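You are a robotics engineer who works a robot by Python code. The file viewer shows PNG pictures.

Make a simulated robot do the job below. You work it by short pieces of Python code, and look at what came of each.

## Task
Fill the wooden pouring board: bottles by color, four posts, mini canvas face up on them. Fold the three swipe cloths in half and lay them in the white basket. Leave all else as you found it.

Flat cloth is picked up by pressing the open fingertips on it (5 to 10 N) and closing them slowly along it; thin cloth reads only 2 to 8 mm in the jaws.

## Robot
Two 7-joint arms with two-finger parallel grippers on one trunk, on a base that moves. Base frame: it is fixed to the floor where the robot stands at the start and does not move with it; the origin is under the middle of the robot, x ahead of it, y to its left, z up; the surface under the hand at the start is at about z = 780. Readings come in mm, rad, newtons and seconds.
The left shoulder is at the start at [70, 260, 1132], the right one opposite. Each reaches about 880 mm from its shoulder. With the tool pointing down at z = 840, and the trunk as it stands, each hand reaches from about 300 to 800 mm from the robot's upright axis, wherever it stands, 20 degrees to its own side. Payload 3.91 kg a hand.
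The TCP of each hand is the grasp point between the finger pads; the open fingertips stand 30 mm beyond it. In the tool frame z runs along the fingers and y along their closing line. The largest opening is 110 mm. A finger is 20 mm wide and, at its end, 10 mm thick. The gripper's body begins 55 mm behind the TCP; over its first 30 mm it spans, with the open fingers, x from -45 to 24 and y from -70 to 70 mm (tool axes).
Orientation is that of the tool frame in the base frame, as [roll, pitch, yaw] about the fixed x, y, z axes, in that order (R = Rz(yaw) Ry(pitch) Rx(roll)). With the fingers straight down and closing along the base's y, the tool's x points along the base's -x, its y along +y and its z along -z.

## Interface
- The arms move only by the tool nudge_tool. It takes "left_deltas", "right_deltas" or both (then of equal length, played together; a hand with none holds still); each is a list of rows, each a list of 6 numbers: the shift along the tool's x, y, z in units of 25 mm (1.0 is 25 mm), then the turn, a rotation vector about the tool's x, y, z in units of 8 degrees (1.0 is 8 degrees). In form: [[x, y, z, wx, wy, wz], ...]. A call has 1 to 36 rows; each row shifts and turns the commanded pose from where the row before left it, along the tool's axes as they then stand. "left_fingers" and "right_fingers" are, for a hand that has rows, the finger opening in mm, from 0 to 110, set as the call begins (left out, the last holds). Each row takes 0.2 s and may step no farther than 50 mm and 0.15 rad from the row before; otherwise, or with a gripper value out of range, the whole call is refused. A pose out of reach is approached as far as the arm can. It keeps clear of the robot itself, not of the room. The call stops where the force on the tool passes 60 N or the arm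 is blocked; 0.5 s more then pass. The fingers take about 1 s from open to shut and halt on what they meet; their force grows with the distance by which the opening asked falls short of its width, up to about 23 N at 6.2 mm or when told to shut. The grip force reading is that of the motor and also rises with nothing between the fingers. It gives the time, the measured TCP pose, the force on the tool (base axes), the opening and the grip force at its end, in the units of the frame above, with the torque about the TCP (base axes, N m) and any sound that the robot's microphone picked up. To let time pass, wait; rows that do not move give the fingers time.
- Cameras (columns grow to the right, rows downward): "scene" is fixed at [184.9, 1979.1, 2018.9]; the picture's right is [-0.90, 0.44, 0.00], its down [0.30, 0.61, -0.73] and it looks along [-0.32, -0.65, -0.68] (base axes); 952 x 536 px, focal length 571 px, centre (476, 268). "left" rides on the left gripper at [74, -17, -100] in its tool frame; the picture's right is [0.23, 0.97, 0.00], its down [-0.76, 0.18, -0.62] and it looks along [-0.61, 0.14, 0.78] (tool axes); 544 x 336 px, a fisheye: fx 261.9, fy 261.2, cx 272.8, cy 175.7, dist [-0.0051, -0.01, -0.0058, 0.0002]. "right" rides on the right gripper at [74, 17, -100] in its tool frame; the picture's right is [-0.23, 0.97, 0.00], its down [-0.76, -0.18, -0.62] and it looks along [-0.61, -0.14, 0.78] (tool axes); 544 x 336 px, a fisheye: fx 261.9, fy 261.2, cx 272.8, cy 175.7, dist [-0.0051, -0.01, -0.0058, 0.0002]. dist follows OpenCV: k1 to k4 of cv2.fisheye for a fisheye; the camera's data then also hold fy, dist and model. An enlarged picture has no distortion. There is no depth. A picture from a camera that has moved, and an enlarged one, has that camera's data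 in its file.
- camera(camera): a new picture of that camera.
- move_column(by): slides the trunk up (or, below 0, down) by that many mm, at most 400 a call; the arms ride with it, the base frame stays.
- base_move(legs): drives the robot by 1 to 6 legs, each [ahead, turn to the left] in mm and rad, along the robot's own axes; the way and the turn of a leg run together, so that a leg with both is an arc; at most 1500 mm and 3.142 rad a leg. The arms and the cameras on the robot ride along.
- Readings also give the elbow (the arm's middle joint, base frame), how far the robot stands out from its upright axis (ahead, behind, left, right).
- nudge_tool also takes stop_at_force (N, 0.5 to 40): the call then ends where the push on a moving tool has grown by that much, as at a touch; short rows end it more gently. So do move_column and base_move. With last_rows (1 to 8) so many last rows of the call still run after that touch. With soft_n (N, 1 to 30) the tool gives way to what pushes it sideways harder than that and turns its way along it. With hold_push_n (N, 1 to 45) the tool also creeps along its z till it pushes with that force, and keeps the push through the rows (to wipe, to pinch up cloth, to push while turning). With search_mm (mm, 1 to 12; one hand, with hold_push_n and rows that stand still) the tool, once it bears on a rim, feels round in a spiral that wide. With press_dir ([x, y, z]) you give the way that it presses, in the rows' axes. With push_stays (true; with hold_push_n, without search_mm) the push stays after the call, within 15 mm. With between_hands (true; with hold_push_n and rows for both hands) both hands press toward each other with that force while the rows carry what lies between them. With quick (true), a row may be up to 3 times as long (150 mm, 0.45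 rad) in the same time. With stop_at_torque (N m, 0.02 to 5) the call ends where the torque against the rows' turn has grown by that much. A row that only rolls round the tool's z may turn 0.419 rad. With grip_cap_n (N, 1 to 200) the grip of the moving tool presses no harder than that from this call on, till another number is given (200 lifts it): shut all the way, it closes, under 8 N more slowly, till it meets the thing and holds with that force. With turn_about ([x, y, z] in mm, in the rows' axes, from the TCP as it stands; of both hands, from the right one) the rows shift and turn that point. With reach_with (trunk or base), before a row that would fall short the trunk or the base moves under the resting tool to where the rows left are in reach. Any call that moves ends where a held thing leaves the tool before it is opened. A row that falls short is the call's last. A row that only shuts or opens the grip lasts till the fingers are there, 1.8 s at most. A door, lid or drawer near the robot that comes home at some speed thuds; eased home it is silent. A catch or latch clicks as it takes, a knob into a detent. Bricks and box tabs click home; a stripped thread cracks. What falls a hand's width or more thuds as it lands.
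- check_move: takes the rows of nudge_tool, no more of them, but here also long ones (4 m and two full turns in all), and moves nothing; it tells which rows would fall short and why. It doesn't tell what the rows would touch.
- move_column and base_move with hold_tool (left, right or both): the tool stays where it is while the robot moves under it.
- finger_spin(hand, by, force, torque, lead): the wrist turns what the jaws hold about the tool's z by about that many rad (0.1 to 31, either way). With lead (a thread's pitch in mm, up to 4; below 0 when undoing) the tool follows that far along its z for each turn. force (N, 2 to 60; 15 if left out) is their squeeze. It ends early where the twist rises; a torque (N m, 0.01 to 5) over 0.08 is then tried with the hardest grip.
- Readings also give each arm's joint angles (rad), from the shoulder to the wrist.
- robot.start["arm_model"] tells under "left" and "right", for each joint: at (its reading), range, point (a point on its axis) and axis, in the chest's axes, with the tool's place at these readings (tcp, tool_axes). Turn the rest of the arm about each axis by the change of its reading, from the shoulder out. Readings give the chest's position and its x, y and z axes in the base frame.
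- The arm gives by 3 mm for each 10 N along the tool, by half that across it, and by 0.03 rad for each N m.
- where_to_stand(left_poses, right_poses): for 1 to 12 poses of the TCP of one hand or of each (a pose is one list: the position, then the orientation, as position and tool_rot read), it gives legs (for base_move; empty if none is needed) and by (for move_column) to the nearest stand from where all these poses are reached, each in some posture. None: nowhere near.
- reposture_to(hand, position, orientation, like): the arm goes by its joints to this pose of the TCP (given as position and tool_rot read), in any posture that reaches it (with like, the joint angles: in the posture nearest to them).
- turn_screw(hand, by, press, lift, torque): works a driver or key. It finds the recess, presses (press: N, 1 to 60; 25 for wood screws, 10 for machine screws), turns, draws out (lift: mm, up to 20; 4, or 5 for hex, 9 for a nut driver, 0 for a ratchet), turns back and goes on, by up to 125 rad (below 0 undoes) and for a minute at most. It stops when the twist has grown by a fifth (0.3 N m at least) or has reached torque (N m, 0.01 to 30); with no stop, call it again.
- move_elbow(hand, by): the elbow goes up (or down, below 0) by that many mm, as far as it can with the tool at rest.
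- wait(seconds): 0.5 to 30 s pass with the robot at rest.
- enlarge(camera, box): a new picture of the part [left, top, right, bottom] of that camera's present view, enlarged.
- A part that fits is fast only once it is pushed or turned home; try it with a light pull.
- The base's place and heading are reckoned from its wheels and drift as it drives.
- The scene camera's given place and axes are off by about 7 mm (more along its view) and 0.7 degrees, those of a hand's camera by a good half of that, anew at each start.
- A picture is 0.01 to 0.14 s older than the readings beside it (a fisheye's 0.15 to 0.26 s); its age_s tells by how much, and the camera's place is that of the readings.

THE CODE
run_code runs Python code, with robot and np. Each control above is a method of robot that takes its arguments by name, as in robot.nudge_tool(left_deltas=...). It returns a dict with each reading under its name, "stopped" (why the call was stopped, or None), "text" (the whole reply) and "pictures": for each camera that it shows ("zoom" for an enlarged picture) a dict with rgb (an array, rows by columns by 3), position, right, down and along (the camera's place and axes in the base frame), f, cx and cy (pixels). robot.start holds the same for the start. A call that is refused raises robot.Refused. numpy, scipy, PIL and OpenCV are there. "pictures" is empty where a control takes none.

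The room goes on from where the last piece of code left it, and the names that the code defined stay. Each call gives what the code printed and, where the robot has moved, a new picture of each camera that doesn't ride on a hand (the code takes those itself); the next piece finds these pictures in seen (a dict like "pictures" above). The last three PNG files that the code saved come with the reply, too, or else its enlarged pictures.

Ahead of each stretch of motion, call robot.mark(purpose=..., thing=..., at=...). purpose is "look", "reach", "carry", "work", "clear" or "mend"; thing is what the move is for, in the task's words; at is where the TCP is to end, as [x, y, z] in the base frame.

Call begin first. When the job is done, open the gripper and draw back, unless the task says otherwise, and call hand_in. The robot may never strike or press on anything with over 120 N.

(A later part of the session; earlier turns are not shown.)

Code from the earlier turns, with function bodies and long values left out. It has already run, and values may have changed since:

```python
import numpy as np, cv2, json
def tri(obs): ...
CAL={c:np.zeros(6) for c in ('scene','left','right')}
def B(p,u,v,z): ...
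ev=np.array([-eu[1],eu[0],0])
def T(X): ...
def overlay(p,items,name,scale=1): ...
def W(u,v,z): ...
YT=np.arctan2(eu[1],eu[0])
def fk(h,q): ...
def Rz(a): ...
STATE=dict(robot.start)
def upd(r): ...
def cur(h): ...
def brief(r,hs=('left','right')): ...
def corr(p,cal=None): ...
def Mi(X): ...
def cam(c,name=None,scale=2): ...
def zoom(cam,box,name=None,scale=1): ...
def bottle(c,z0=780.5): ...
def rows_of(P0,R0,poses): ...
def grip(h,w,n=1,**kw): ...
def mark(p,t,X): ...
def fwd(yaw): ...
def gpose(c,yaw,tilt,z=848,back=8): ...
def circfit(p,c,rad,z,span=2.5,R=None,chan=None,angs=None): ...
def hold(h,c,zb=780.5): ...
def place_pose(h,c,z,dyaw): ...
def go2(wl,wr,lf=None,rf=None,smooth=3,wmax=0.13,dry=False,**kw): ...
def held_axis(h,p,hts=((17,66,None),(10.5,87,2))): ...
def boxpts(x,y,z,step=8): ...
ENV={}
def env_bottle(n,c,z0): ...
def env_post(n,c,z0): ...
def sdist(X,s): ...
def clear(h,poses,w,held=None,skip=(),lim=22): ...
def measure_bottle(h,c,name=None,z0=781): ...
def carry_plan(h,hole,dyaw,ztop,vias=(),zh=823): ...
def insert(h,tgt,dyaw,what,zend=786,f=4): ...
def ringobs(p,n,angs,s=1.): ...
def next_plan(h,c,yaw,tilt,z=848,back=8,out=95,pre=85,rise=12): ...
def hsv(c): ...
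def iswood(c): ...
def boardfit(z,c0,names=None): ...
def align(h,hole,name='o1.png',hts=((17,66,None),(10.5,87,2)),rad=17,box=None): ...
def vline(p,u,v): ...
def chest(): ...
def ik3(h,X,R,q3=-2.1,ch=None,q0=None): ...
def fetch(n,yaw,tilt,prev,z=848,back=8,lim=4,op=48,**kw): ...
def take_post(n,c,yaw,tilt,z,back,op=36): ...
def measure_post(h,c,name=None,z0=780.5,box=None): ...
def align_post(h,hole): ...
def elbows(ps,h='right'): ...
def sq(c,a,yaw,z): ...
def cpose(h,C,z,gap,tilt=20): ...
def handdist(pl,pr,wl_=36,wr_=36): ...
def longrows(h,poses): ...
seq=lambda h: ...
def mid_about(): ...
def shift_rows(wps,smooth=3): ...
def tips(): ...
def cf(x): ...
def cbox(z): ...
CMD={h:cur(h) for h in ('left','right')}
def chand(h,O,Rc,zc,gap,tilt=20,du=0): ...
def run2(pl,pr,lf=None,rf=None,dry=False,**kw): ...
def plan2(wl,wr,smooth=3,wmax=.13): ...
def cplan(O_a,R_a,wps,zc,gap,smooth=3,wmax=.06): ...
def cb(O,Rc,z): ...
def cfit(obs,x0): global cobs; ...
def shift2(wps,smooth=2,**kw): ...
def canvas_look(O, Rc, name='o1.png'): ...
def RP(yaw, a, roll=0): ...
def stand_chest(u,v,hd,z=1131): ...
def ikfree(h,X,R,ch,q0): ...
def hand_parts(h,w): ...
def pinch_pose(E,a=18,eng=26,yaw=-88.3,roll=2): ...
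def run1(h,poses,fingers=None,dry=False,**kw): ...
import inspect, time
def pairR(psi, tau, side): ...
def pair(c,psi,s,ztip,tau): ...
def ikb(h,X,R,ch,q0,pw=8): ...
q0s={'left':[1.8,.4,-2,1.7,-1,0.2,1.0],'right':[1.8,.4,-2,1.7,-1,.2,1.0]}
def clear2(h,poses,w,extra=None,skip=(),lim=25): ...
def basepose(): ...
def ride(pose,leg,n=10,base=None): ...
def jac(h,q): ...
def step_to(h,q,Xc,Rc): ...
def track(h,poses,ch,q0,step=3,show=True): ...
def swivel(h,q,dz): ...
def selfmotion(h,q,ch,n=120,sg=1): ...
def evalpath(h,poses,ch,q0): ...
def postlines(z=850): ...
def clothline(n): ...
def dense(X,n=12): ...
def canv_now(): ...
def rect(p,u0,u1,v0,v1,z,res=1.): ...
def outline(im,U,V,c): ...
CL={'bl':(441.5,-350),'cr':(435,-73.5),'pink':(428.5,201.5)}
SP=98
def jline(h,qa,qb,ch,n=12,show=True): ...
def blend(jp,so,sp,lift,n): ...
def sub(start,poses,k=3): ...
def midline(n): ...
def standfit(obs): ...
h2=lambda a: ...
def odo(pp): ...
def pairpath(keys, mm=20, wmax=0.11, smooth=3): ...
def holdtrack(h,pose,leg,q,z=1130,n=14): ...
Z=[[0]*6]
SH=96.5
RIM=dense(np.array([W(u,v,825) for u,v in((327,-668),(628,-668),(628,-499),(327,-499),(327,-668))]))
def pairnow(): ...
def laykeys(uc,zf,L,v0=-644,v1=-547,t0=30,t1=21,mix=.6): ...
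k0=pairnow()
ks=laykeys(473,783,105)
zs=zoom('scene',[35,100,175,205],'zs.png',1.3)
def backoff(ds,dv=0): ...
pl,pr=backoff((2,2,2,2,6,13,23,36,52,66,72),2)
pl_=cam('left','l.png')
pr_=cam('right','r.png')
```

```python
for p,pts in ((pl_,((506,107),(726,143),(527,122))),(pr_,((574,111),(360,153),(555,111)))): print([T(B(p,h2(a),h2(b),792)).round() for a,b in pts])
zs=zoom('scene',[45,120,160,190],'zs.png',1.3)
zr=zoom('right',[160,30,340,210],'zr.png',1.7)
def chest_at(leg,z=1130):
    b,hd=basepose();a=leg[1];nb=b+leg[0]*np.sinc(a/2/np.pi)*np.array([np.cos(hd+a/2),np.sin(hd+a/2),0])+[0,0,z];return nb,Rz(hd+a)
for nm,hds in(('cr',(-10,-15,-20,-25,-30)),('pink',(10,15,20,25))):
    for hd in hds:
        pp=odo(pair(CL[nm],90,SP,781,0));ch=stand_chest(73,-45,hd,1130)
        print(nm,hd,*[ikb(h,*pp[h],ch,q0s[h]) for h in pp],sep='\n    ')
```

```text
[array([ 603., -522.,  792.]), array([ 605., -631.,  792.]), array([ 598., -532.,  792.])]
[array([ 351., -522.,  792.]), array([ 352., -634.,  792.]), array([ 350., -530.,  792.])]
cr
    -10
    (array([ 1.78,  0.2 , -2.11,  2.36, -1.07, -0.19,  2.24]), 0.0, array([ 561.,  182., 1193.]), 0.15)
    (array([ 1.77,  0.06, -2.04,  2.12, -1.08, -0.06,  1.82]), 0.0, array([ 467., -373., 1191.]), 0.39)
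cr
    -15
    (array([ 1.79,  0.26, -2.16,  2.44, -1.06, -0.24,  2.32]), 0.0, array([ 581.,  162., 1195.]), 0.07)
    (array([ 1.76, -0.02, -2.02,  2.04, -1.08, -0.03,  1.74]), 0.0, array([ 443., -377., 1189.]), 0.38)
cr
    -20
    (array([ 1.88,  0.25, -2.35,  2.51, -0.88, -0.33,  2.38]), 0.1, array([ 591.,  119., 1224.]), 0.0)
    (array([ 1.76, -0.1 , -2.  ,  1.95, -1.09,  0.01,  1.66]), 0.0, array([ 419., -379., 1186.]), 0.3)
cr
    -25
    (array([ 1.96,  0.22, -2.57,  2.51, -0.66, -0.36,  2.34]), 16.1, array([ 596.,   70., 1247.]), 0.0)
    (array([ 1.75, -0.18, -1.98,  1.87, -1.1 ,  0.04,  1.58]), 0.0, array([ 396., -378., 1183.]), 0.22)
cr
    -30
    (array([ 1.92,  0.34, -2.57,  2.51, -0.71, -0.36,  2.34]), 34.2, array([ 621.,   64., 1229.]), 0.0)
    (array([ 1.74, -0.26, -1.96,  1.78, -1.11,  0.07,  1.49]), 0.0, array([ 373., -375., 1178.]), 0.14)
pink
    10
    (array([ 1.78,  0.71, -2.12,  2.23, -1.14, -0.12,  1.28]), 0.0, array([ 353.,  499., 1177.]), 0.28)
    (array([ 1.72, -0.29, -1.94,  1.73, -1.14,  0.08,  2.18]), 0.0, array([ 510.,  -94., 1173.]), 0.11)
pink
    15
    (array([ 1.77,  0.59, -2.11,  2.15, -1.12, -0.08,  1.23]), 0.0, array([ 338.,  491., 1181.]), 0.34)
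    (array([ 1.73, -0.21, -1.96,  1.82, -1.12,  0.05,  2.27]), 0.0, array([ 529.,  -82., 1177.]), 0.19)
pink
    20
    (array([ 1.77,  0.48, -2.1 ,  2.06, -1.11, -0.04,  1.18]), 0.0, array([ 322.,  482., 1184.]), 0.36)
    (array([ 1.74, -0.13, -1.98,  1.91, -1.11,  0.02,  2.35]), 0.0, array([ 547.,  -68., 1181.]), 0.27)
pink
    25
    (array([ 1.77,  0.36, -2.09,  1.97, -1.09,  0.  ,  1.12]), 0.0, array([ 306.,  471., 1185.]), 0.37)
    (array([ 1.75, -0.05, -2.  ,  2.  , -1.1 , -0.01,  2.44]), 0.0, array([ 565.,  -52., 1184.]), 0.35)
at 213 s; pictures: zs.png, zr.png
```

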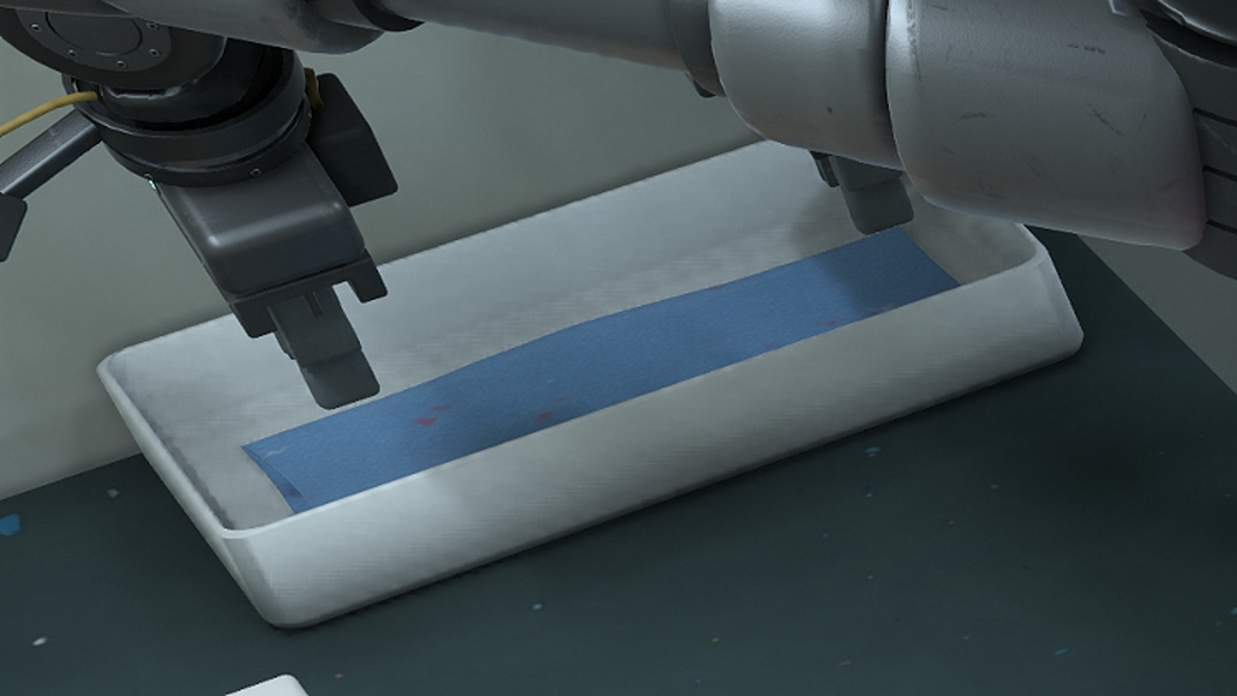

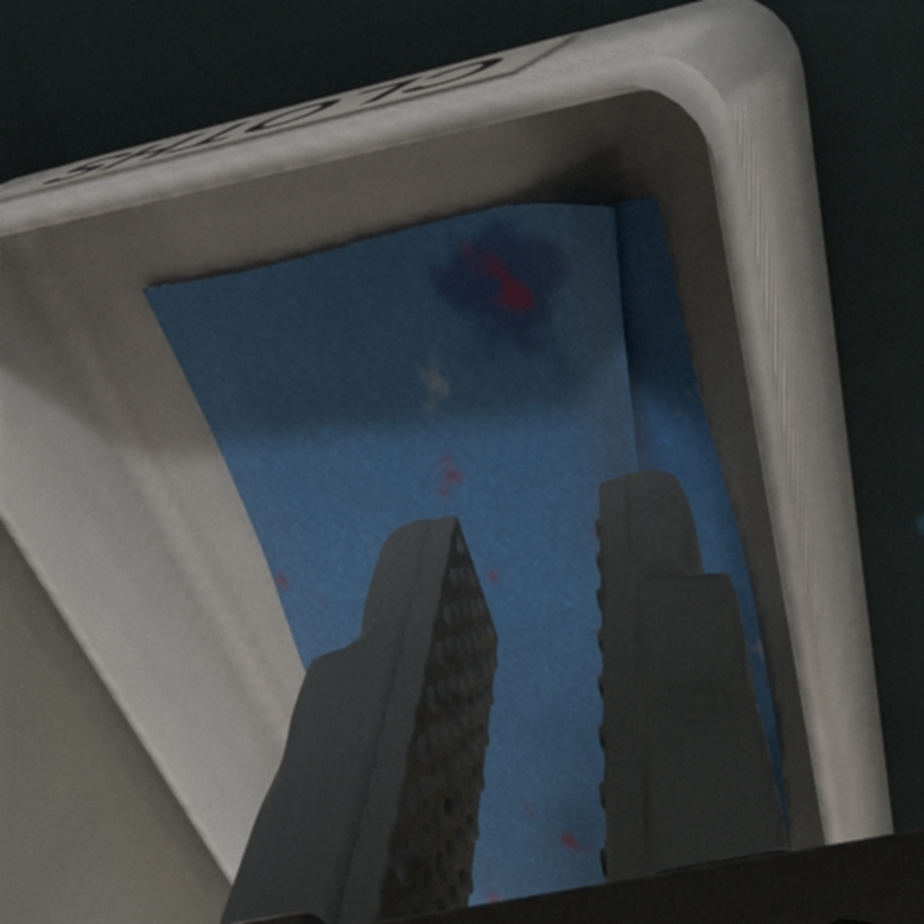

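```python
CL['cr']=(434.5,-73.5);CL['pink']=(428,201.5)
def unride(key,leg):
    # pair key now, such that riding the leg brings it to key
    nb,A=chest_at(leg,0);b,hd=basepose();X=b+Rz(-leg[1])@(W(key[0],key[1],0)-nb);t=T(X)
    return (t[0],t[1],key[2]-np.degrees(leg[1]),*key[3:])
def ridekey(key,leg):
    nb,A=chest_at(leg,0);b,hd=basepose();X=nb+Rz(leg[1])@(W(key[0],key[1],0)-b);t=T(X)
    return (t[0],t[1],key[2]+np.degrees(leg[1]),*key[3:])
legC=[-70,.68];chC=chest_at(legC);print(T(chC[0]))
k1=unride((*CL['cr'],90,SP,845,0),legC);print(np.round(k1,1))
k0=pairnow();pl,pr=pairpath([k0,(k0[0]-15,k0[1]+45,8,SP,868,16,22),(*k1,24)],wmax=.12)
qL=track('left',pl,chest(),STATE['left_joint angles'],0);qR=track('right',pr,chest(),STATE['right_joint angles'],0)
clear2('left',pl,28,lim=45);clear2('right',pr,28,lim=45);run2(pl,pr,dry=True)
for h,p in(('left',pl),('right',pr)): clear2(h,ride(p[-1],legC)[0],28,lim=60)
for h,q in(('left',qL),('right',qR)):
    c_,A_=chest();E=fk(h,q)[2][3]@A_.T+c_;print(h,'elbow ride',[T(x[0]).round() for x in ride((E,np.eye(3)),legC,2)[0]])
```

```text
[  15.91   -6.92 1130.  ]
[ 356.9 -359.6   51.    98.   845.     0. ]
   left end [ 1.88  0.3  -1.95  2.23 -1.17  0.06  2.14] elbow [ 606. -175. 1231.] min [ 601. -186. 1218.] max [ 612. -164. 1239.] margin j4 0.28 err 0.0
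   right end [ 1.93  0.11 -2.04  1.95 -1.04  0.18  1.56] elbow [ 118. -551. 1251.] min [ 116. -551. 1247.] max [ 180. -497. 1258.] margin j5 0.22 err 0.0
 clear left {('finger', 'basket'): (28.9, 0)}
 clear right {('finger', 'basket'): (28.6, 0)}
14 every row is in reach
 clear left {}
 clear right {('finger', 'basket'): (44.1, 0)}
left elbow ride [array([ 606., -175., 1231.]), array([ 593.,   34., 1231.]), array([ 512.,  227., 1231.])]
right elbow ride [array([ 118., -551., 1251.]), array([ 258., -483., 1251.]), array([ 369., -373., 1251.])]
at 213 s; pictures: scene
```

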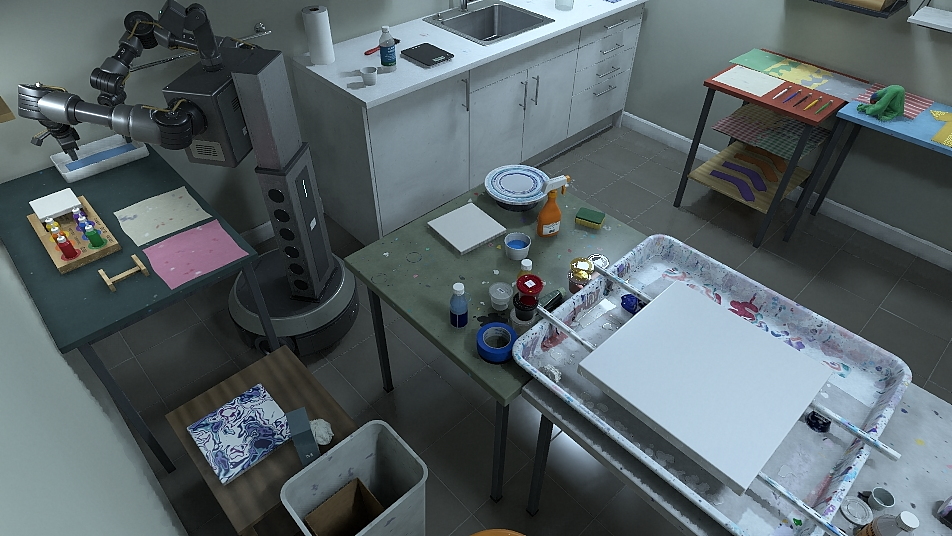

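```python
tgt=odo(pair(CL['cr'],90,SP,781,0))['left'][0]
mark('reach','cream swipe cloth',tgt)
r=run2(pl,pr,28,28)
r=upd(robot.base_move(legs=[legC]));brief(r);b,hd=basepose();print(T(b),np.degrees(hd-YT))
CAL['s4']=CAL['s3'].copy();STAND='s4'
for h in CMD: CMD[h]=cur(h)
time.sleep(.5);pl_=cam('left');pr_=cam('right')
overlay(pl_,[dense(clothline('cr')),dense(clothline('pink')),midline('cr')],'l.png',2);overlay(pr_,[dense(clothline('cr')),midline('cr'),RIM],'r.png',2)
```

```text
t=215.9 stopped=None
 left T=[ 417.1  -283.23  874.9 ] F=[0.4, 0.3, -0.2] w=28.4 g=0.1 q=[1.885, 0.293, -1.963, 2.231, -1.155, 0.059, 2.135] elbow=[ 604.18 -175.2  1234.  ]
 right T=[ 293.82 -436.15  874.4 ] F=[-0.5, 0.0, 0.0] w=28.4 g=0.1 q=[1.932, 0.103, -2.051, 1.953, -1.038, 0.178, 1.564] elbow=[ 117.66 -549.76 1252.  ]
 left joints allow a turn about the tool's z of: [5.061, -0.873]
 right joints allow a turn about the tool's z of: [1.396, -4.712]
 err left [ 0.09 -0.32 -0.1 ] [-0.04 -0.08 -0.08] F [ 0.47  0.18 -0.2 ]
 err right [-0.68 -0.26 -0.6 ] [-0.14  0.1   0.12] F [-0.48  0.13  0.  ]
t=218.2 stopped=None
 left T=[435.85  16.61 874.9 ] F=[0.1, 0.0, 0.3] w=28.4 g=0.1 q=[1.883, 0.291, -1.962, 2.229, -1.155, 0.063, 2.142] elbow=[ 515.9   217.17 1234.  ]
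 right T=[ 433.19 -179.28  874.9 ] F=[0.1, -0.4, -0.1] w=28.4 g=0.1 q=[1.934, 0.105, -2.049, 1.955, -1.04, 0.178, 1.566] elbow=[ 364.23 -376.87 1252.  ]
[16.11 -7.43  0.  ] -14.663577525757146
at 218 s; pictures: scene, l.png, r.png
```

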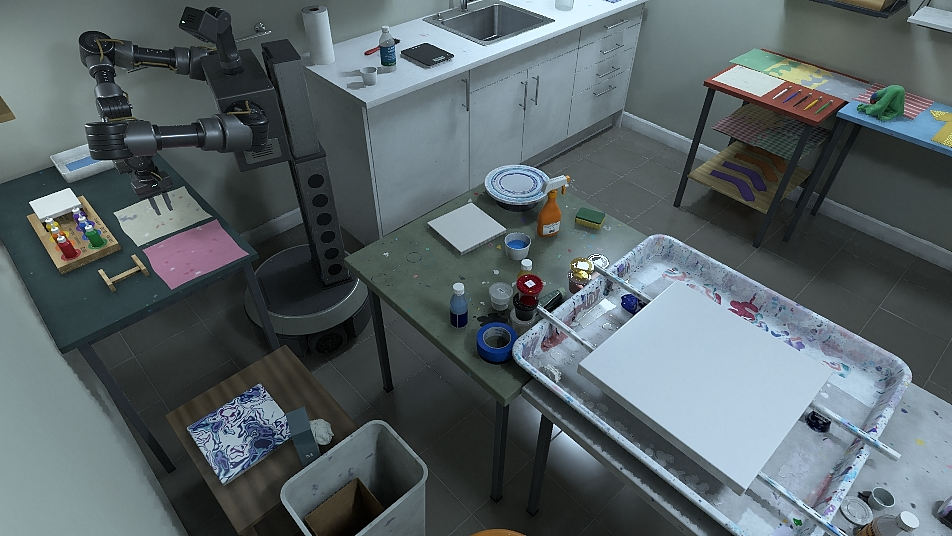

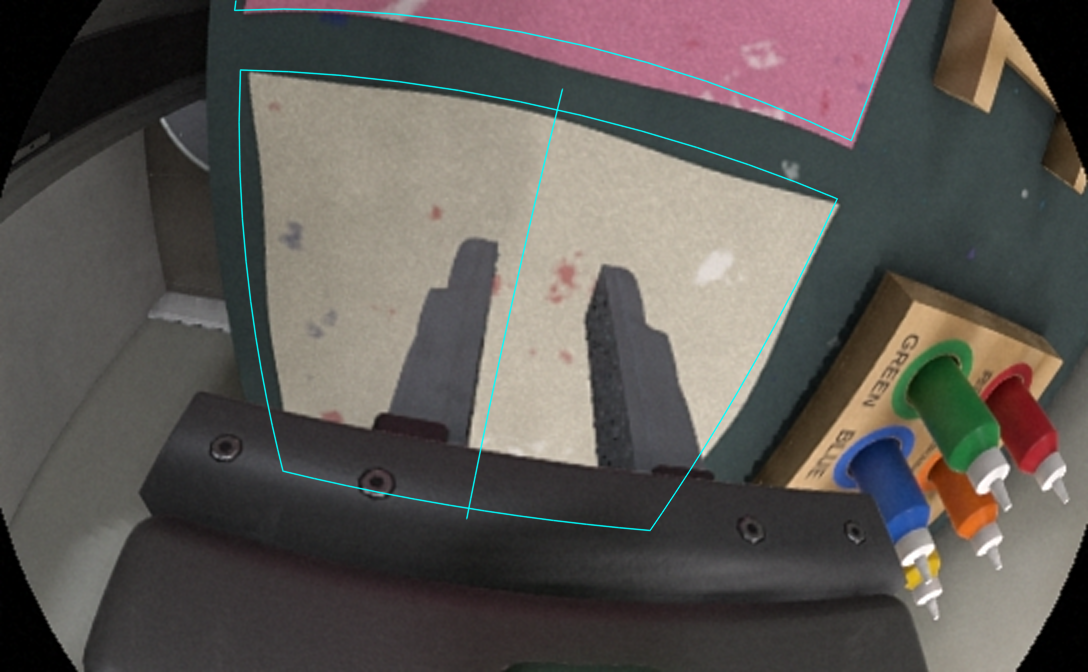

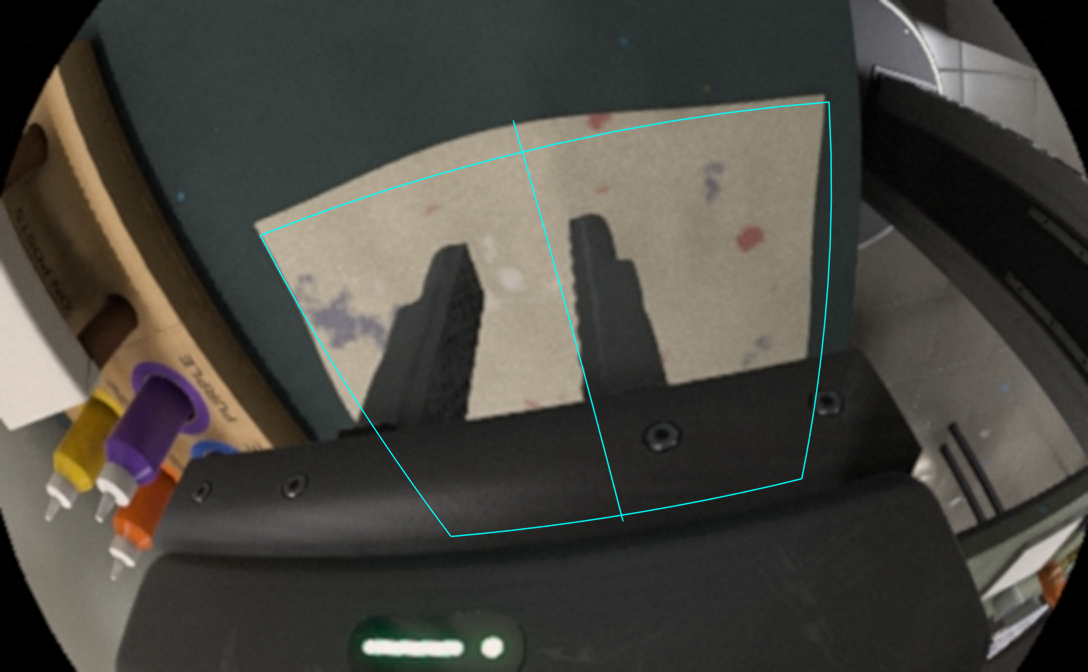

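```python
CAL['s4']=standfit([(pl_,'t_crC',h2(248),h2(72)),(pl_,'t_crD',h2(839),h2(205)),(pl_,'t_pinkB',h2(243),h2(13)),(pl_,'t_pinkA',h2(853),h2(148)),(pr_,'t_crA',h2(254),h2(224)),(pr_,'t_crB',h2(824),h2(95))])
for p,pts in((pl_,((248,72),(839,205))),(pr_,((254,224),(824,95)))): X=[T(B(p,h2(a),h2(b),782)) for a,b in pts];print(np.round(X,1),np.mean(X,0).round(1))
def touchdown(n,name):
    t=odo(pair(CL[n],90,SP,784.5,0))
    pl,pr=plan2([(t['left'][0]+[0,0,12],t['left'][1],16),(t['left'][0],t['left'][1],8)],[(t['right'][0]+[0,0,12],t['right'][1],16),(t['right'][0],t['right'][1],8)],2)
    mark('reach',name,t['left'][0]-[0,0,3.5])
    run2(pl,pr)
    r=upd(robot.nudge_tool(left_deltas=Z*5,right_deltas=Z*5,hold_push_n=7));brief(r)
touchdown('cr','cream swipe cloth')
time.sleep(.4);pl_=cam('left','l.png');pr_=cam('right','r.png')
```

```text
stand [-0.2   3.08  0.18] res [ 0.6  1.  -0.9  1.1  1.   0.5 -1.1  0.7 -0.5 -2.4  1.  -0.9  0.9]
[[306.8  55.1 782. ]
 [557.9  53.6 782. ]] [432.3  54.3 782. ]
[[ 558.7 -197.6  782. ]
 [ 307.6 -196.4  782. ]] [ 433.2 -197.   782. ]
t=219.7 stopped=None
 left T=[434.58  22.56 814.8 ] F=[0.3, 0.0, 0.0] w=28.4 g=0.2 q=[1.744, 0.283, -2.028, 2.182, -1.141, -0.089, 2.093] elbow=[ 526.94  212.07 1181.  ]
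 right T=[ 434.01 -173.28  815.2 ] F=[-0.3, -0.3, -0.2] w=28.4 g=0.0 q=[1.803, 0.066, -2.103, 1.89, -1.016, 0.07, 1.525] elbow=[ 380.47 -366.81 1203.  ]
 left joints allow a turn about the tool's z of: [5.061, -0.873]
 right joints allow a turn about the tool's z of: [1.571, -4.538]
 err left [0.05 0.33 0.3 ] [ 0.09  0.12 -0.09] F [ 0.29 -0.08  0.  ]
 err right [0.1  0.49 0.7 ] [-0.28  0.14  0.11] F [-0.37 -0.21 -0.2 ]
t=220.9 stopped=None
 left T=[434.8  22.6 811. ] F=[2.3, 0.1, 9.5] w=28.3 g=0.0 q=[1.733, 0.283, -2.032, 2.175, -1.141, -0.099, 2.086] elbow=[ 527.91  211.8  1178.  ]
 right T=[ 434.13 -173.21  811.1 ] F=[2.1, 0.2, 8.7] w=28.3 g=0.0 q=[1.792, 0.065, -2.107, 1.885, -1.014, 0.058, 1.522] elbow=[ 381.43 -367.07 1199.  ]
 left_mean force: [1.01, 0.26, 4.41]
 right_mean force: [0.87, -0.15, 3.97]
 left joints allow a turn about the tool's z of: [5.061, -0.873]
 right joints allow a turn about the tool's z of: [1.571, -4.538]
at 221 s; pictures: scene, l.png, r.png
```

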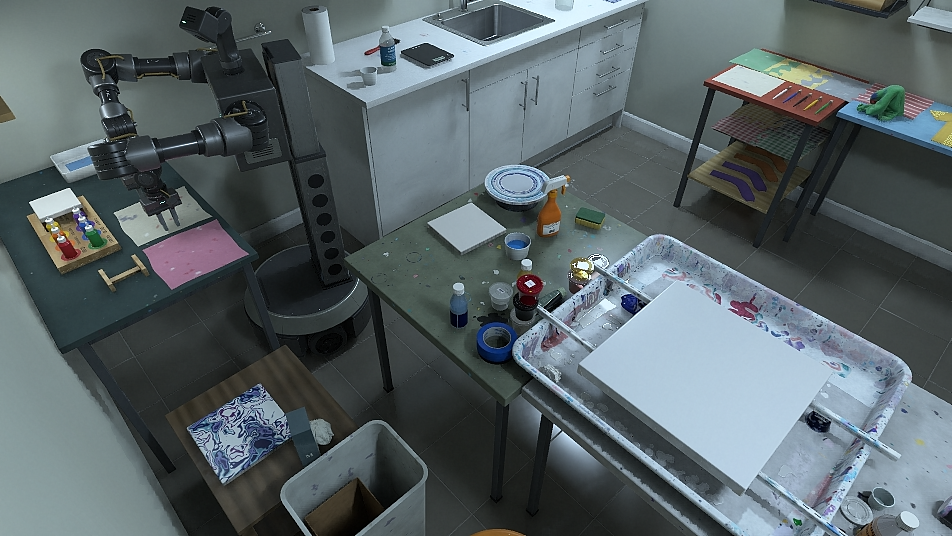

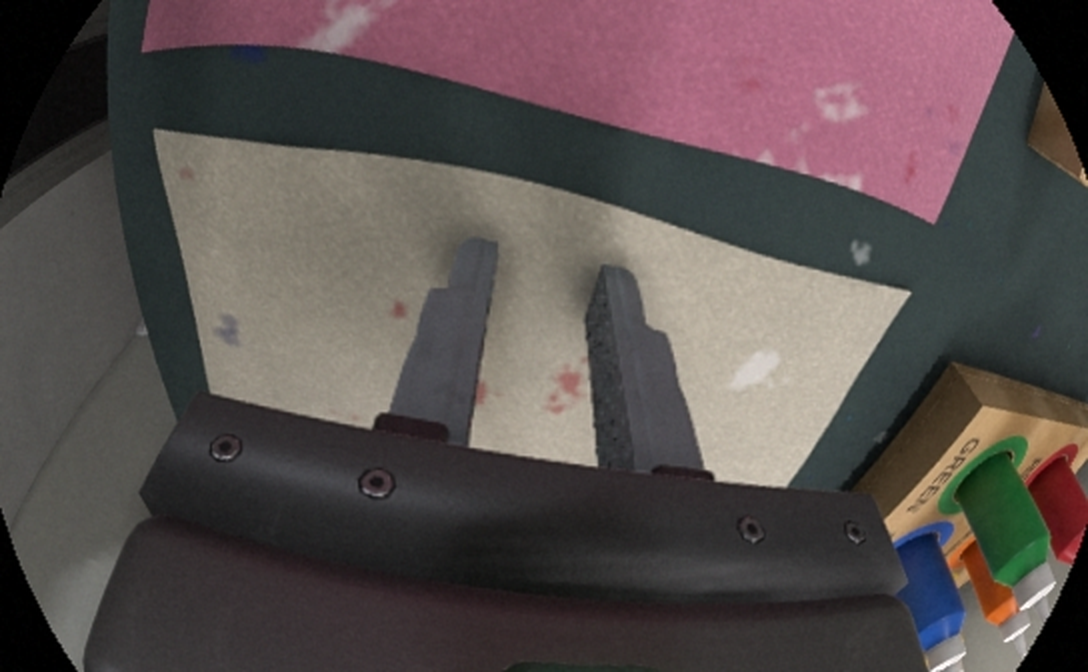

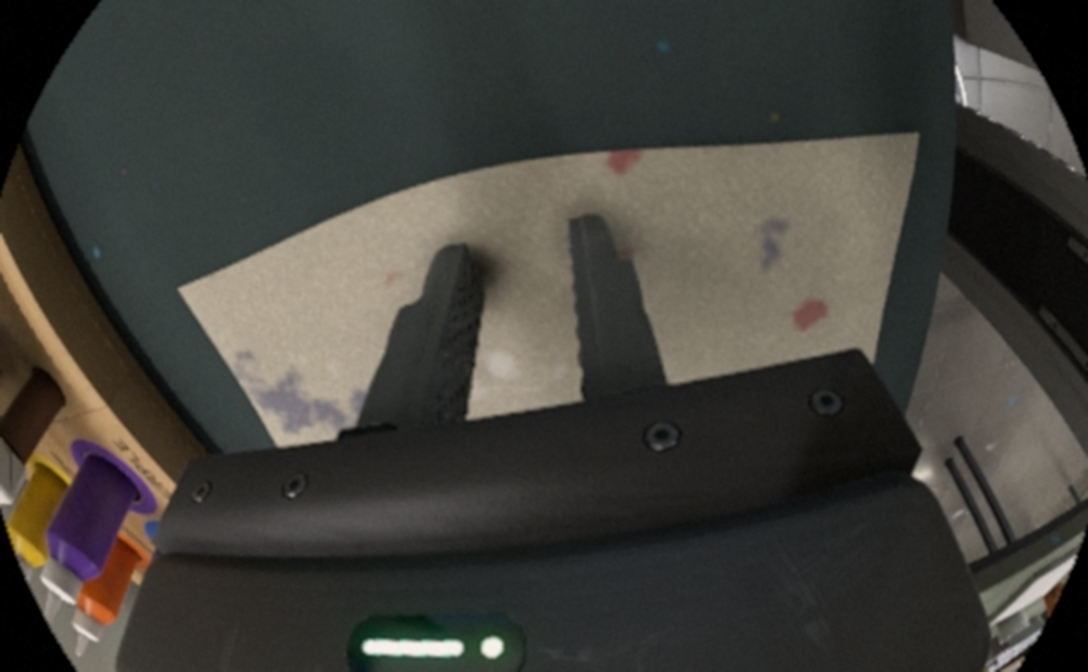

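```python
mark('work','cream swipe cloth',cur('left')[0])
r=upd(robot.nudge_tool(left_deltas=Z*3,right_deltas=Z*3,left_fingers=0,right_fingers=0,hold_push_n=7,grip_cap_n=7.5));brief(r)
time.sleep(.4);pl_=cam('left','l.png');pr_=cam('right')
zl=zoom('left',[235,70,325,160],'zl.png',1.3);zr=zoom('right',[210,65,300,155],'zr.png',1.3)
```

```text
t=226.6 stopped=None
 left T=[433.53  22.53 811.  ] F=[-2.3, 0.1, 6.6] w=0.0 g=0.7 q=[1.731, 0.281, -2.028, 2.175, -1.145, -0.099, 2.087] elbow=[ 527.91  211.8  1177.  ]
 right T=[ 433.24 -173.07  811.2 ] F=[0.9, -0.7, 6.0] w=2.0 g=7.3 q=[1.791, 0.066, -2.103, 1.888, -1.019, 0.051, 1.529] elbow=[ 381.43 -367.07 1199.  ]
 left_mean force: [-0.06, 0.95, 6.54]
 right_mean force: [-0.11, -0.87, 6.44]
 left joints allow a turn about the tool's z of: [5.061, -0.873]
 right joints allow a turn about the tool's z of: [1.571, -4.538]
at 227 s; pictures: scene, l.png, zl.png, zr.png
```

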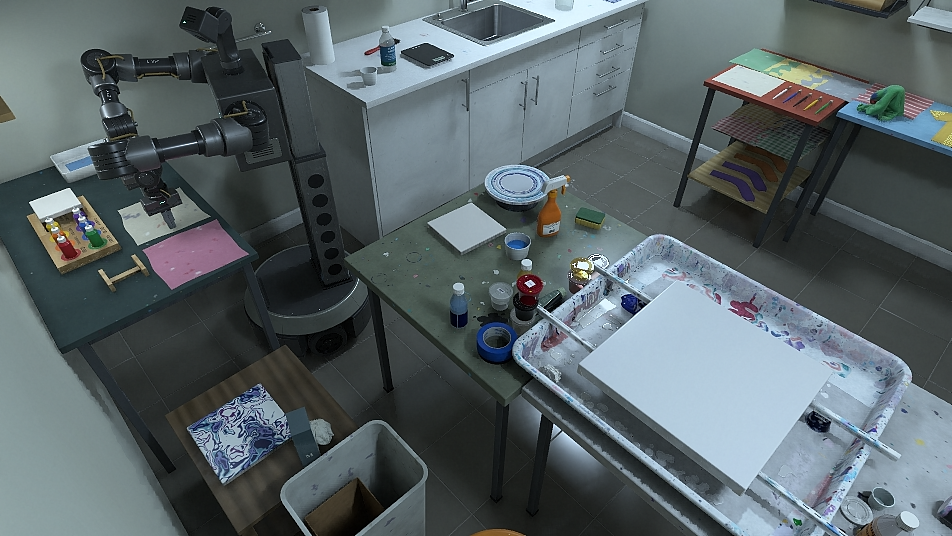

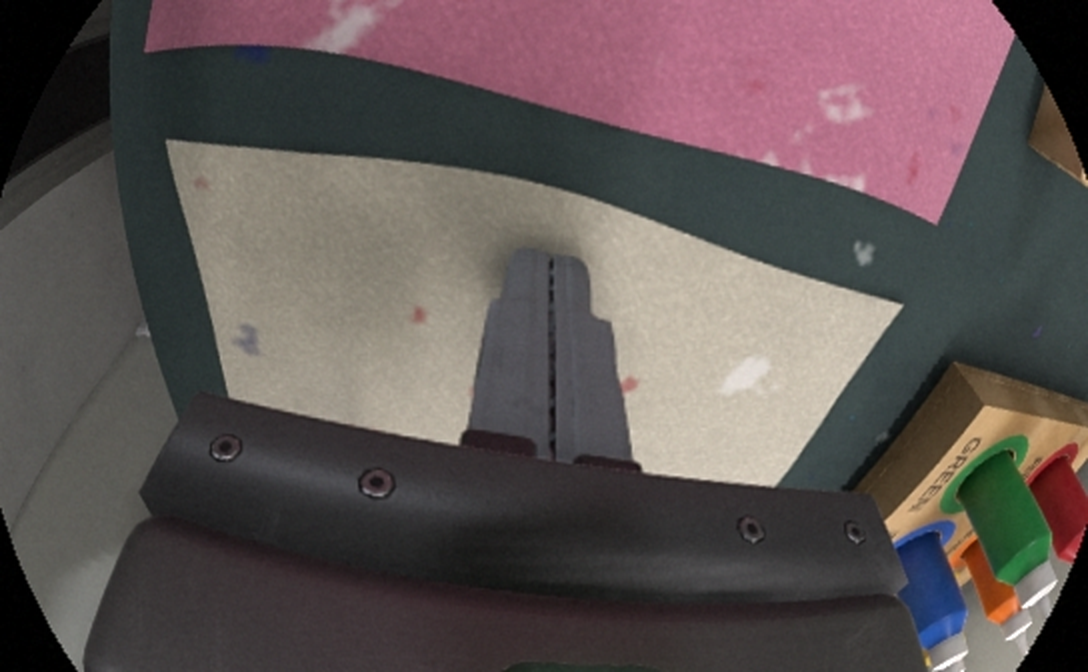

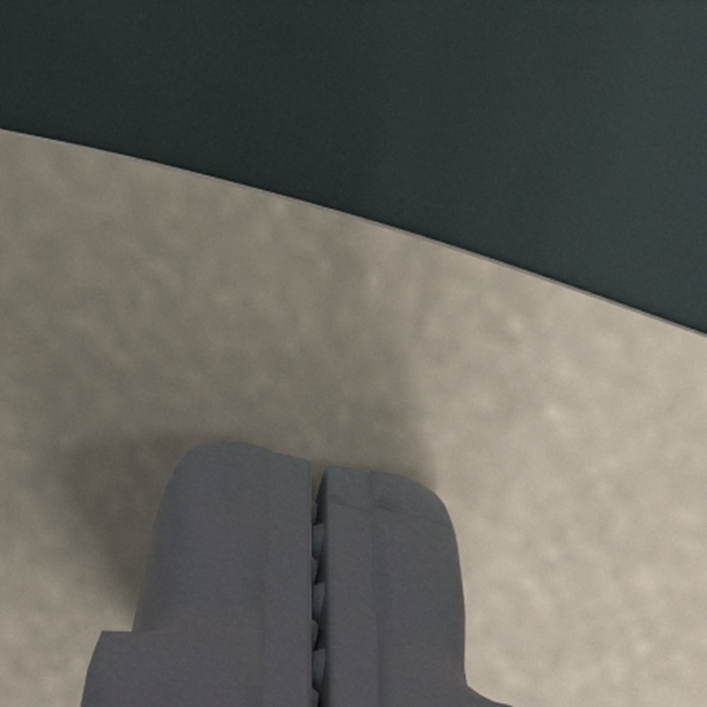

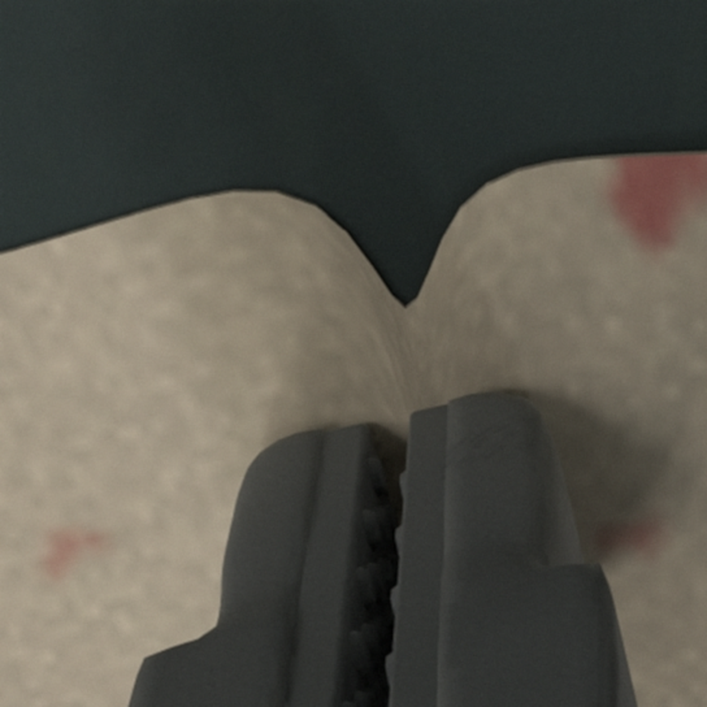

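```python
mark('mend','cream swipe cloth',cur('left')[0])
r=upd(robot.nudge_tool(left_deltas=[[0,0,-.3,0,0,0]]));brief(r,['left'])
r=upd(robot.nudge_tool(left_deltas=[[0]*6,[0]*6,[0,0,.06,0,0,0]],left_fingers=37,grip_cap_n=20));brief(r,['left'])
time.sleep(.4);pl_=cam('left');X=[T(B(pl_,h2(a),h2(b),782)) for a,b in((166,140),(903,304))];print(np.round(X,1),np.mean(X,0),T(Mi(cur('left')[0])))
overlay(pl_,[midline('cr')],'l.png',2)
```

```text
t=227.0 stopped=None
 left T=[433.24  22.61 815.1 ] F=[0.1, 0.3, 0.0] w=0.0 g=0.0 q=[1.74, 0.283, -2.021, 2.185, -1.148, -0.091, 2.096] elbow=[ 526.94  212.07 1180.  ]
 left joints allow a turn about the tool's z of: [5.061, -0.873]
t=228.4 stopped=None
 left T=[433.79  23.09 814.7 ] F=[0.2, 0.2, 0.0] w=37.1 g=0.0 q=[1.738, 0.284, -2.023, 2.183, -1.148, -0.094, 2.094] elbow=[ 527.21  213.03 1180.  ]
 left joints allow a turn about the tool's z of: [5.061, -0.873]
[[309.   52.  782. ]
 [560.2  48.5 782. ]] [434.62  50.24 782.  ] [433.76  25.35 814.7 ]
at 228 s; pictures: scene, l.png
```

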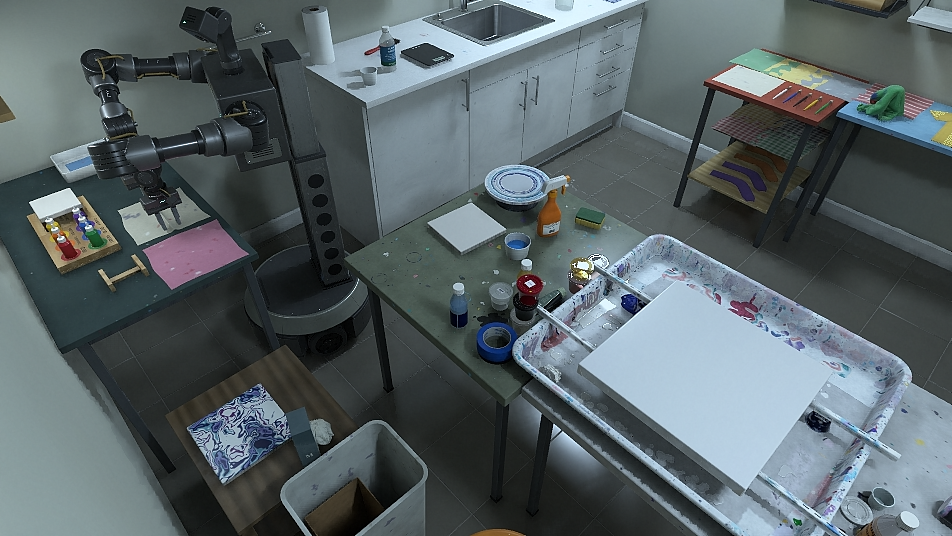

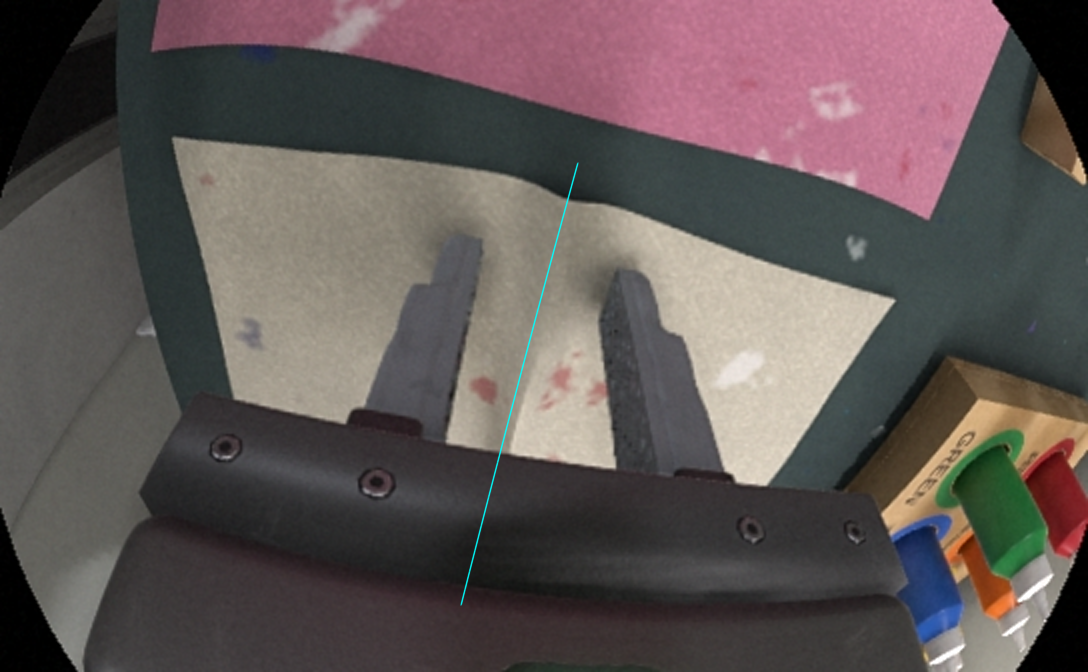

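```python
mark('mend','cream swipe cloth',cur('left')[0]-[0,0,3.7])
r=upd(robot.nudge_tool(left_deltas=[[0,.05,0,0,0,0]]+Z*4,hold_push_n=7));brief(r,['left'])
r=upd(robot.nudge_tool(left_deltas=Z*2,left_fingers=0,hold_push_n=7,grip_cap_n=7.5));brief(r)
time.sleep(.4);pl_=cam('left','l.png')
zl=zoom('left',[235,70,325,160],'zl.png',1.3);zs=zoom('scene',[100,165,240,270],'zs.png',1.3)
```

```text
t=229.6 stopped=None
 left T=[435.12  23.03 811.1 ] F=[1.1, 0.3, 5.5] w=37.1 g=0.2 q=[1.73, 0.284, -2.026, 2.173, -1.148, -0.098, 2.084] elbow=[ 527.21  213.03 1176.  ]
 left_mean force: [0.89, 0.32, 5.98]
 right_mean force: [-0.22, -0.95, 7.51]
 left joints allow a turn about the tool's z of: [5.061, -0.873]
t=233.2 stopped=None
 left T=[435.4   22.54 811.1 ] F=[1.4, 0.5, 5.2] w=2.0 g=11.7 q=[1.728, 0.283, -2.025, 2.171, -1.154, -0.099, 2.086] elbow=[ 527.91  211.8  1176.  ]
 right T=[ 433.34 -173.09  811.2 ] F=[-0.3, -1.1, 7.4] w=2.0 g=6.7 q=[1.791, 0.066, -2.103, 1.888, -1.019, 0.051, 1.529] elbow=[ 381.43 -367.07 1199.  ]
 left_mean force: [2.06, 1.1, 7.18]
 right_mean force: [-0.31, -1.03, 7.61]
 left joints allow a turn about the tool's z of: [5.061, -0.873]
at 233 s; pictures: scene, l.png, zl.png, zs.png
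```

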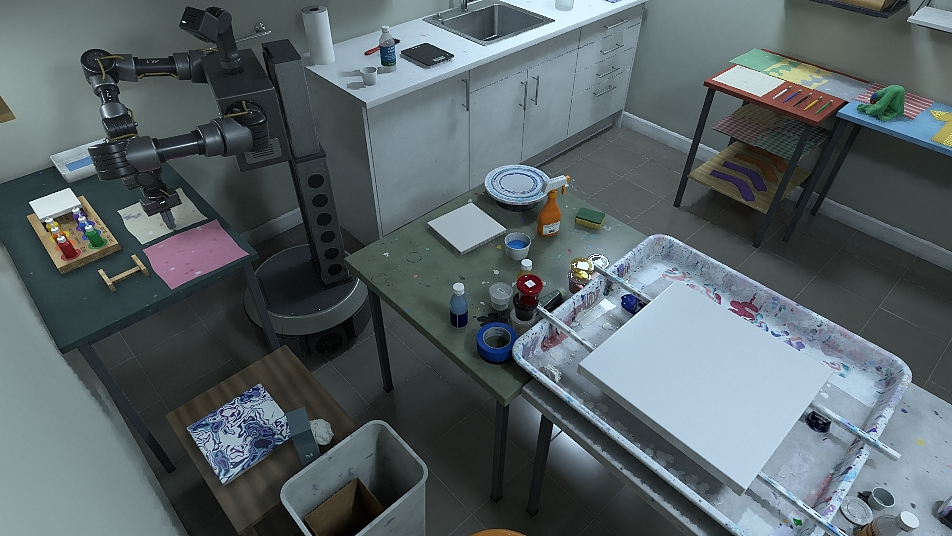

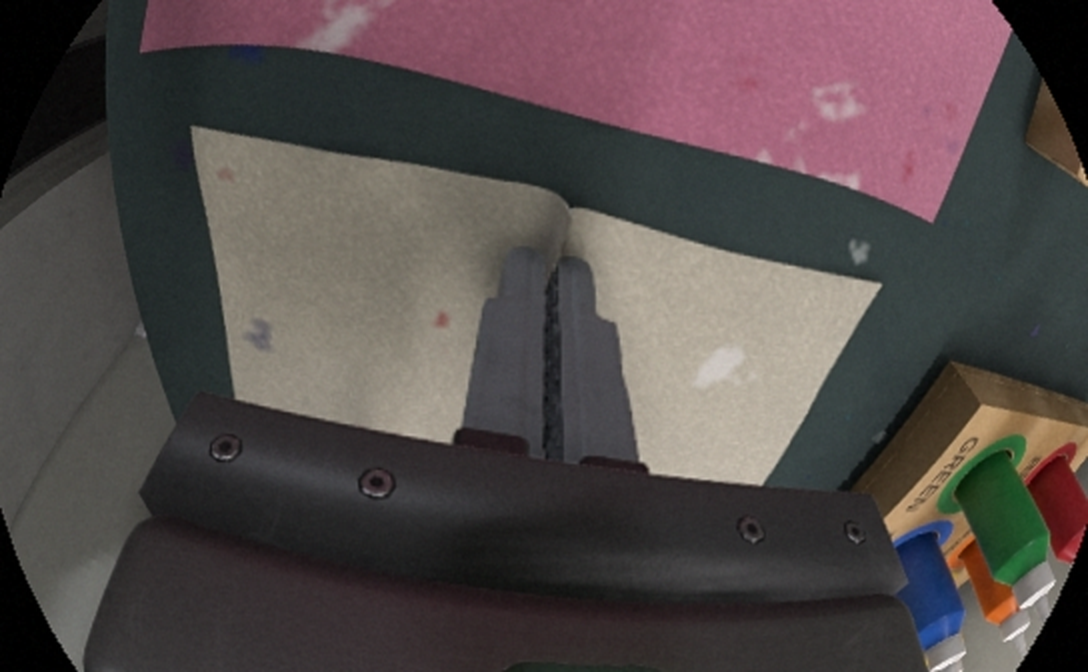

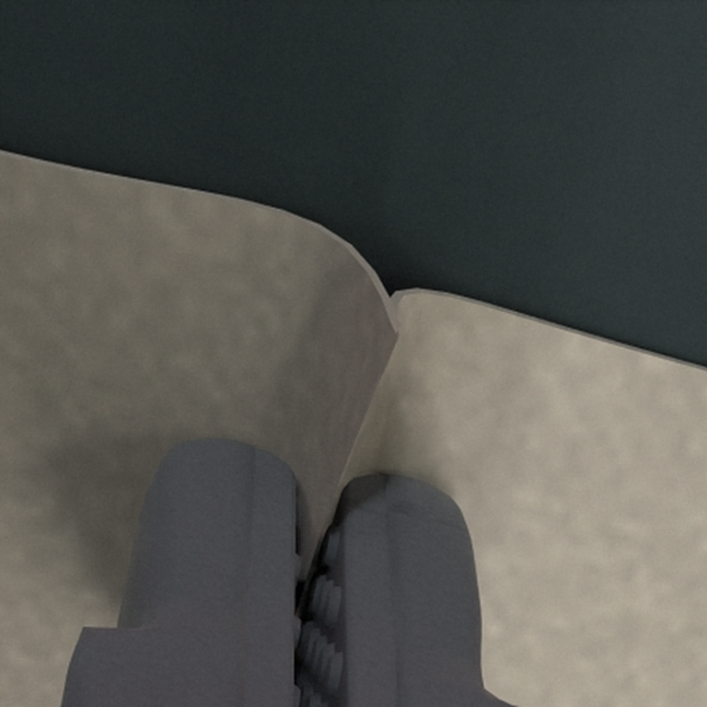

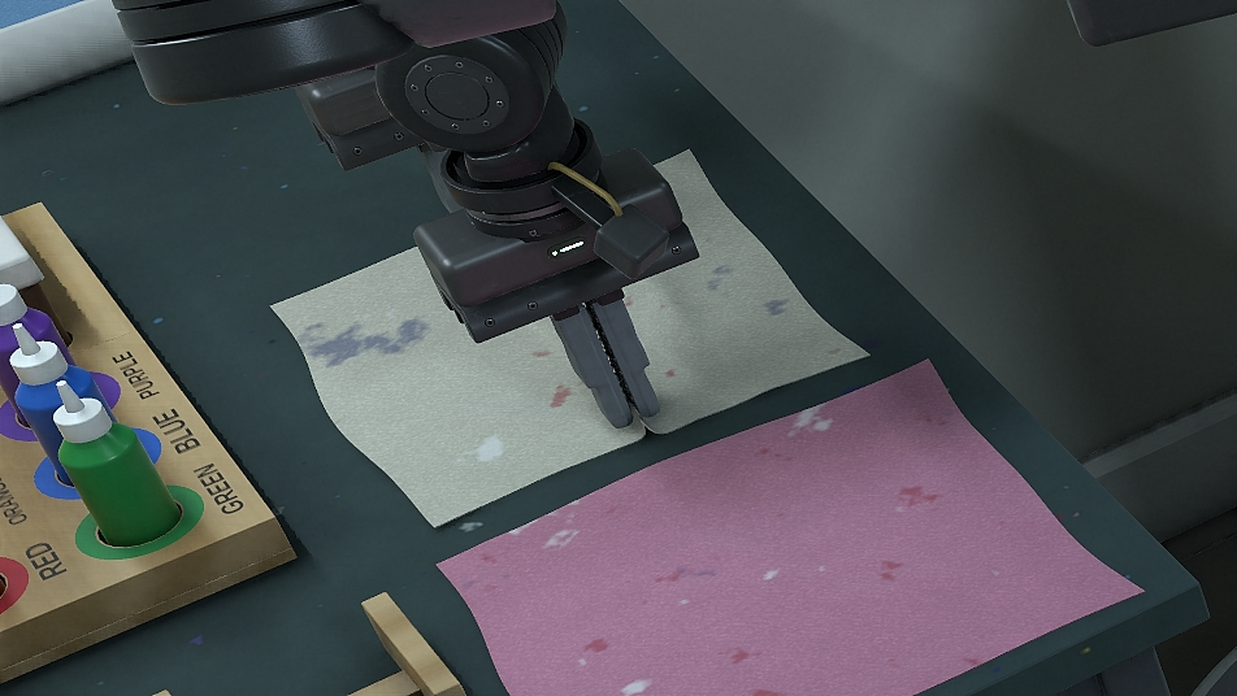

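```python
def liftpair(c,leg,post,name,dry=False):
    for h in CMD: P,R=cur(h);CMD[h]=(P-[0,0,3.2],R)
    k0=pairnow();k0=(*k0[:5],0);k1=unride(post,leg);print(np.round(k0,1),np.round(k1,1))
    pl,pr=pairpath([k0,(*k0[:3],SH,800,0,10),(k0[0]+.12*(k1[0]-k0[0]),k0[1]+.12*(k1[1]-k0[1]),k0[2]+.1*(k1[2]-k0[2]),SH,875,0,18),(*k1,18)])
    pl=[CMD['left']]+pl;pr=[CMD['right']]+pr
    qL=track('left',pl,chest(),STATE['left_joint angles'],0);qR=track('right',pr,chest(),STATE['right_joint angles'],0)
    for h,q in(('left',qL),('right',qR)):
        c_,A_=chest();E=fk(h,q)[2][3]@A_.T+c_;print(h,'elbow ride',[T(x[0]).round() for x in ride((E,np.eye(3)),leg,3)[0]])
    a,b_=pairpath([post,(473,-530,10,SH,960,24,20),(473,-600,0,SH,955,30,18),(473,-634,0,SH,930,30,12)])
    track('left',a,chest_at(leg),qL,0);track('right',b_,chest_at(leg),qR,0)
    if dry: return
    mark('work',name,pl[-1][0])
    return run2(pl,pr,0,0,grip_cap_n=18)
legR=[70,-.665];post=(410,-395,40,SH,955,8)
r=liftpair(CL['cr'],legR,post,'cream swipe cloth')
time.sleep(.6);pl_=cam('left','l.png');pr_=cam('right','r.png');zs=zoom('scene',[70,130,210,235],'zs.png',1.3)
```

```text
[434.8 -73.   89.6  98.  778.    0. ] [496.7 -74.7  78.1  96.5 955.    8. ]
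   left end [ 2.1   0.38 -1.89  2.08 -1.25  0.24  1.73] elbow [ 486.  257. 1307.] min [ 486.  212. 1174.] max [ 527.  257. 1307.] margin j5 0.22 err 0.0
   right end [ 2.12  0.1  -1.92  1.88 -1.15  0.3   1.73] elbow [ 334. -368. 1321.] min [ 334. -375. 1197.] max [ 381. -366. 1321.] margin j5 0.32 err 0.0
left elbow ride [array([ 486.,  257., 1307.]), array([ 554.,  139., 1307.]), array([ 595.,    8., 1307.]), array([ 606., -127., 1307.])]
right elbow ride [array([ 334., -368., 1321.]), array([ 269., -437., 1321.]), array([ 190., -490., 1321.]), array([ 101., -525., 1321.])]
   left end [ 1.83  0.03 -2.1   0.88 -0.78  0.36  0.44] elbow [ 534. -249. 1211.] min [ 534. -249. 1211.] max [ 605. -128. 1305.] margin j5 0.22 err 0.0
   right end [ 2.01 -0.06 -2.19  1.39 -1.27  0.09  2.04] elbow [ 157. -506. 1275.] min [ 101. -525. 1275.] max [ 158. -494. 1320.] margin j5 0.15 err 0.0
t=236.8 stopped=None
 left T=[513.43  19.68 985.6 ] F=[0.5, -0.3, -0.2] w=2.0 g=22.8 q=[2.147, 0.37, -1.957, 2.087, -1.183, 0.248, 1.735] elbow=[ 480.18  257.05 1318.9 ]
 right T=[ 473.59 -171.91  985.2 ] F=[-0.6, -0.5, -0.1] w=1.6 g=22.8 q=[2.115, 0.11, -1.913, 1.88, -1.162, 0.298, 1.719] elbow=[ 336.   -370.16 1319.  ]
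 left joints allow a turn about the tool's z of: [4.712, -1.222]
 right joints allow a turn about the tool's z of: [1.222, -4.887]
 err left [0.9  1.59 0.89] [-0.29  0.1   0.23] F [ 0.4  -0.42 -0.2 ]
 err right [ 1.43 -1.27  0.49] [-0.02  0.29 -0.08] F [-0.71 -0.32 -0.1 ]
at 237 s; pictures: scene, l.png, r.png, zs.png
```

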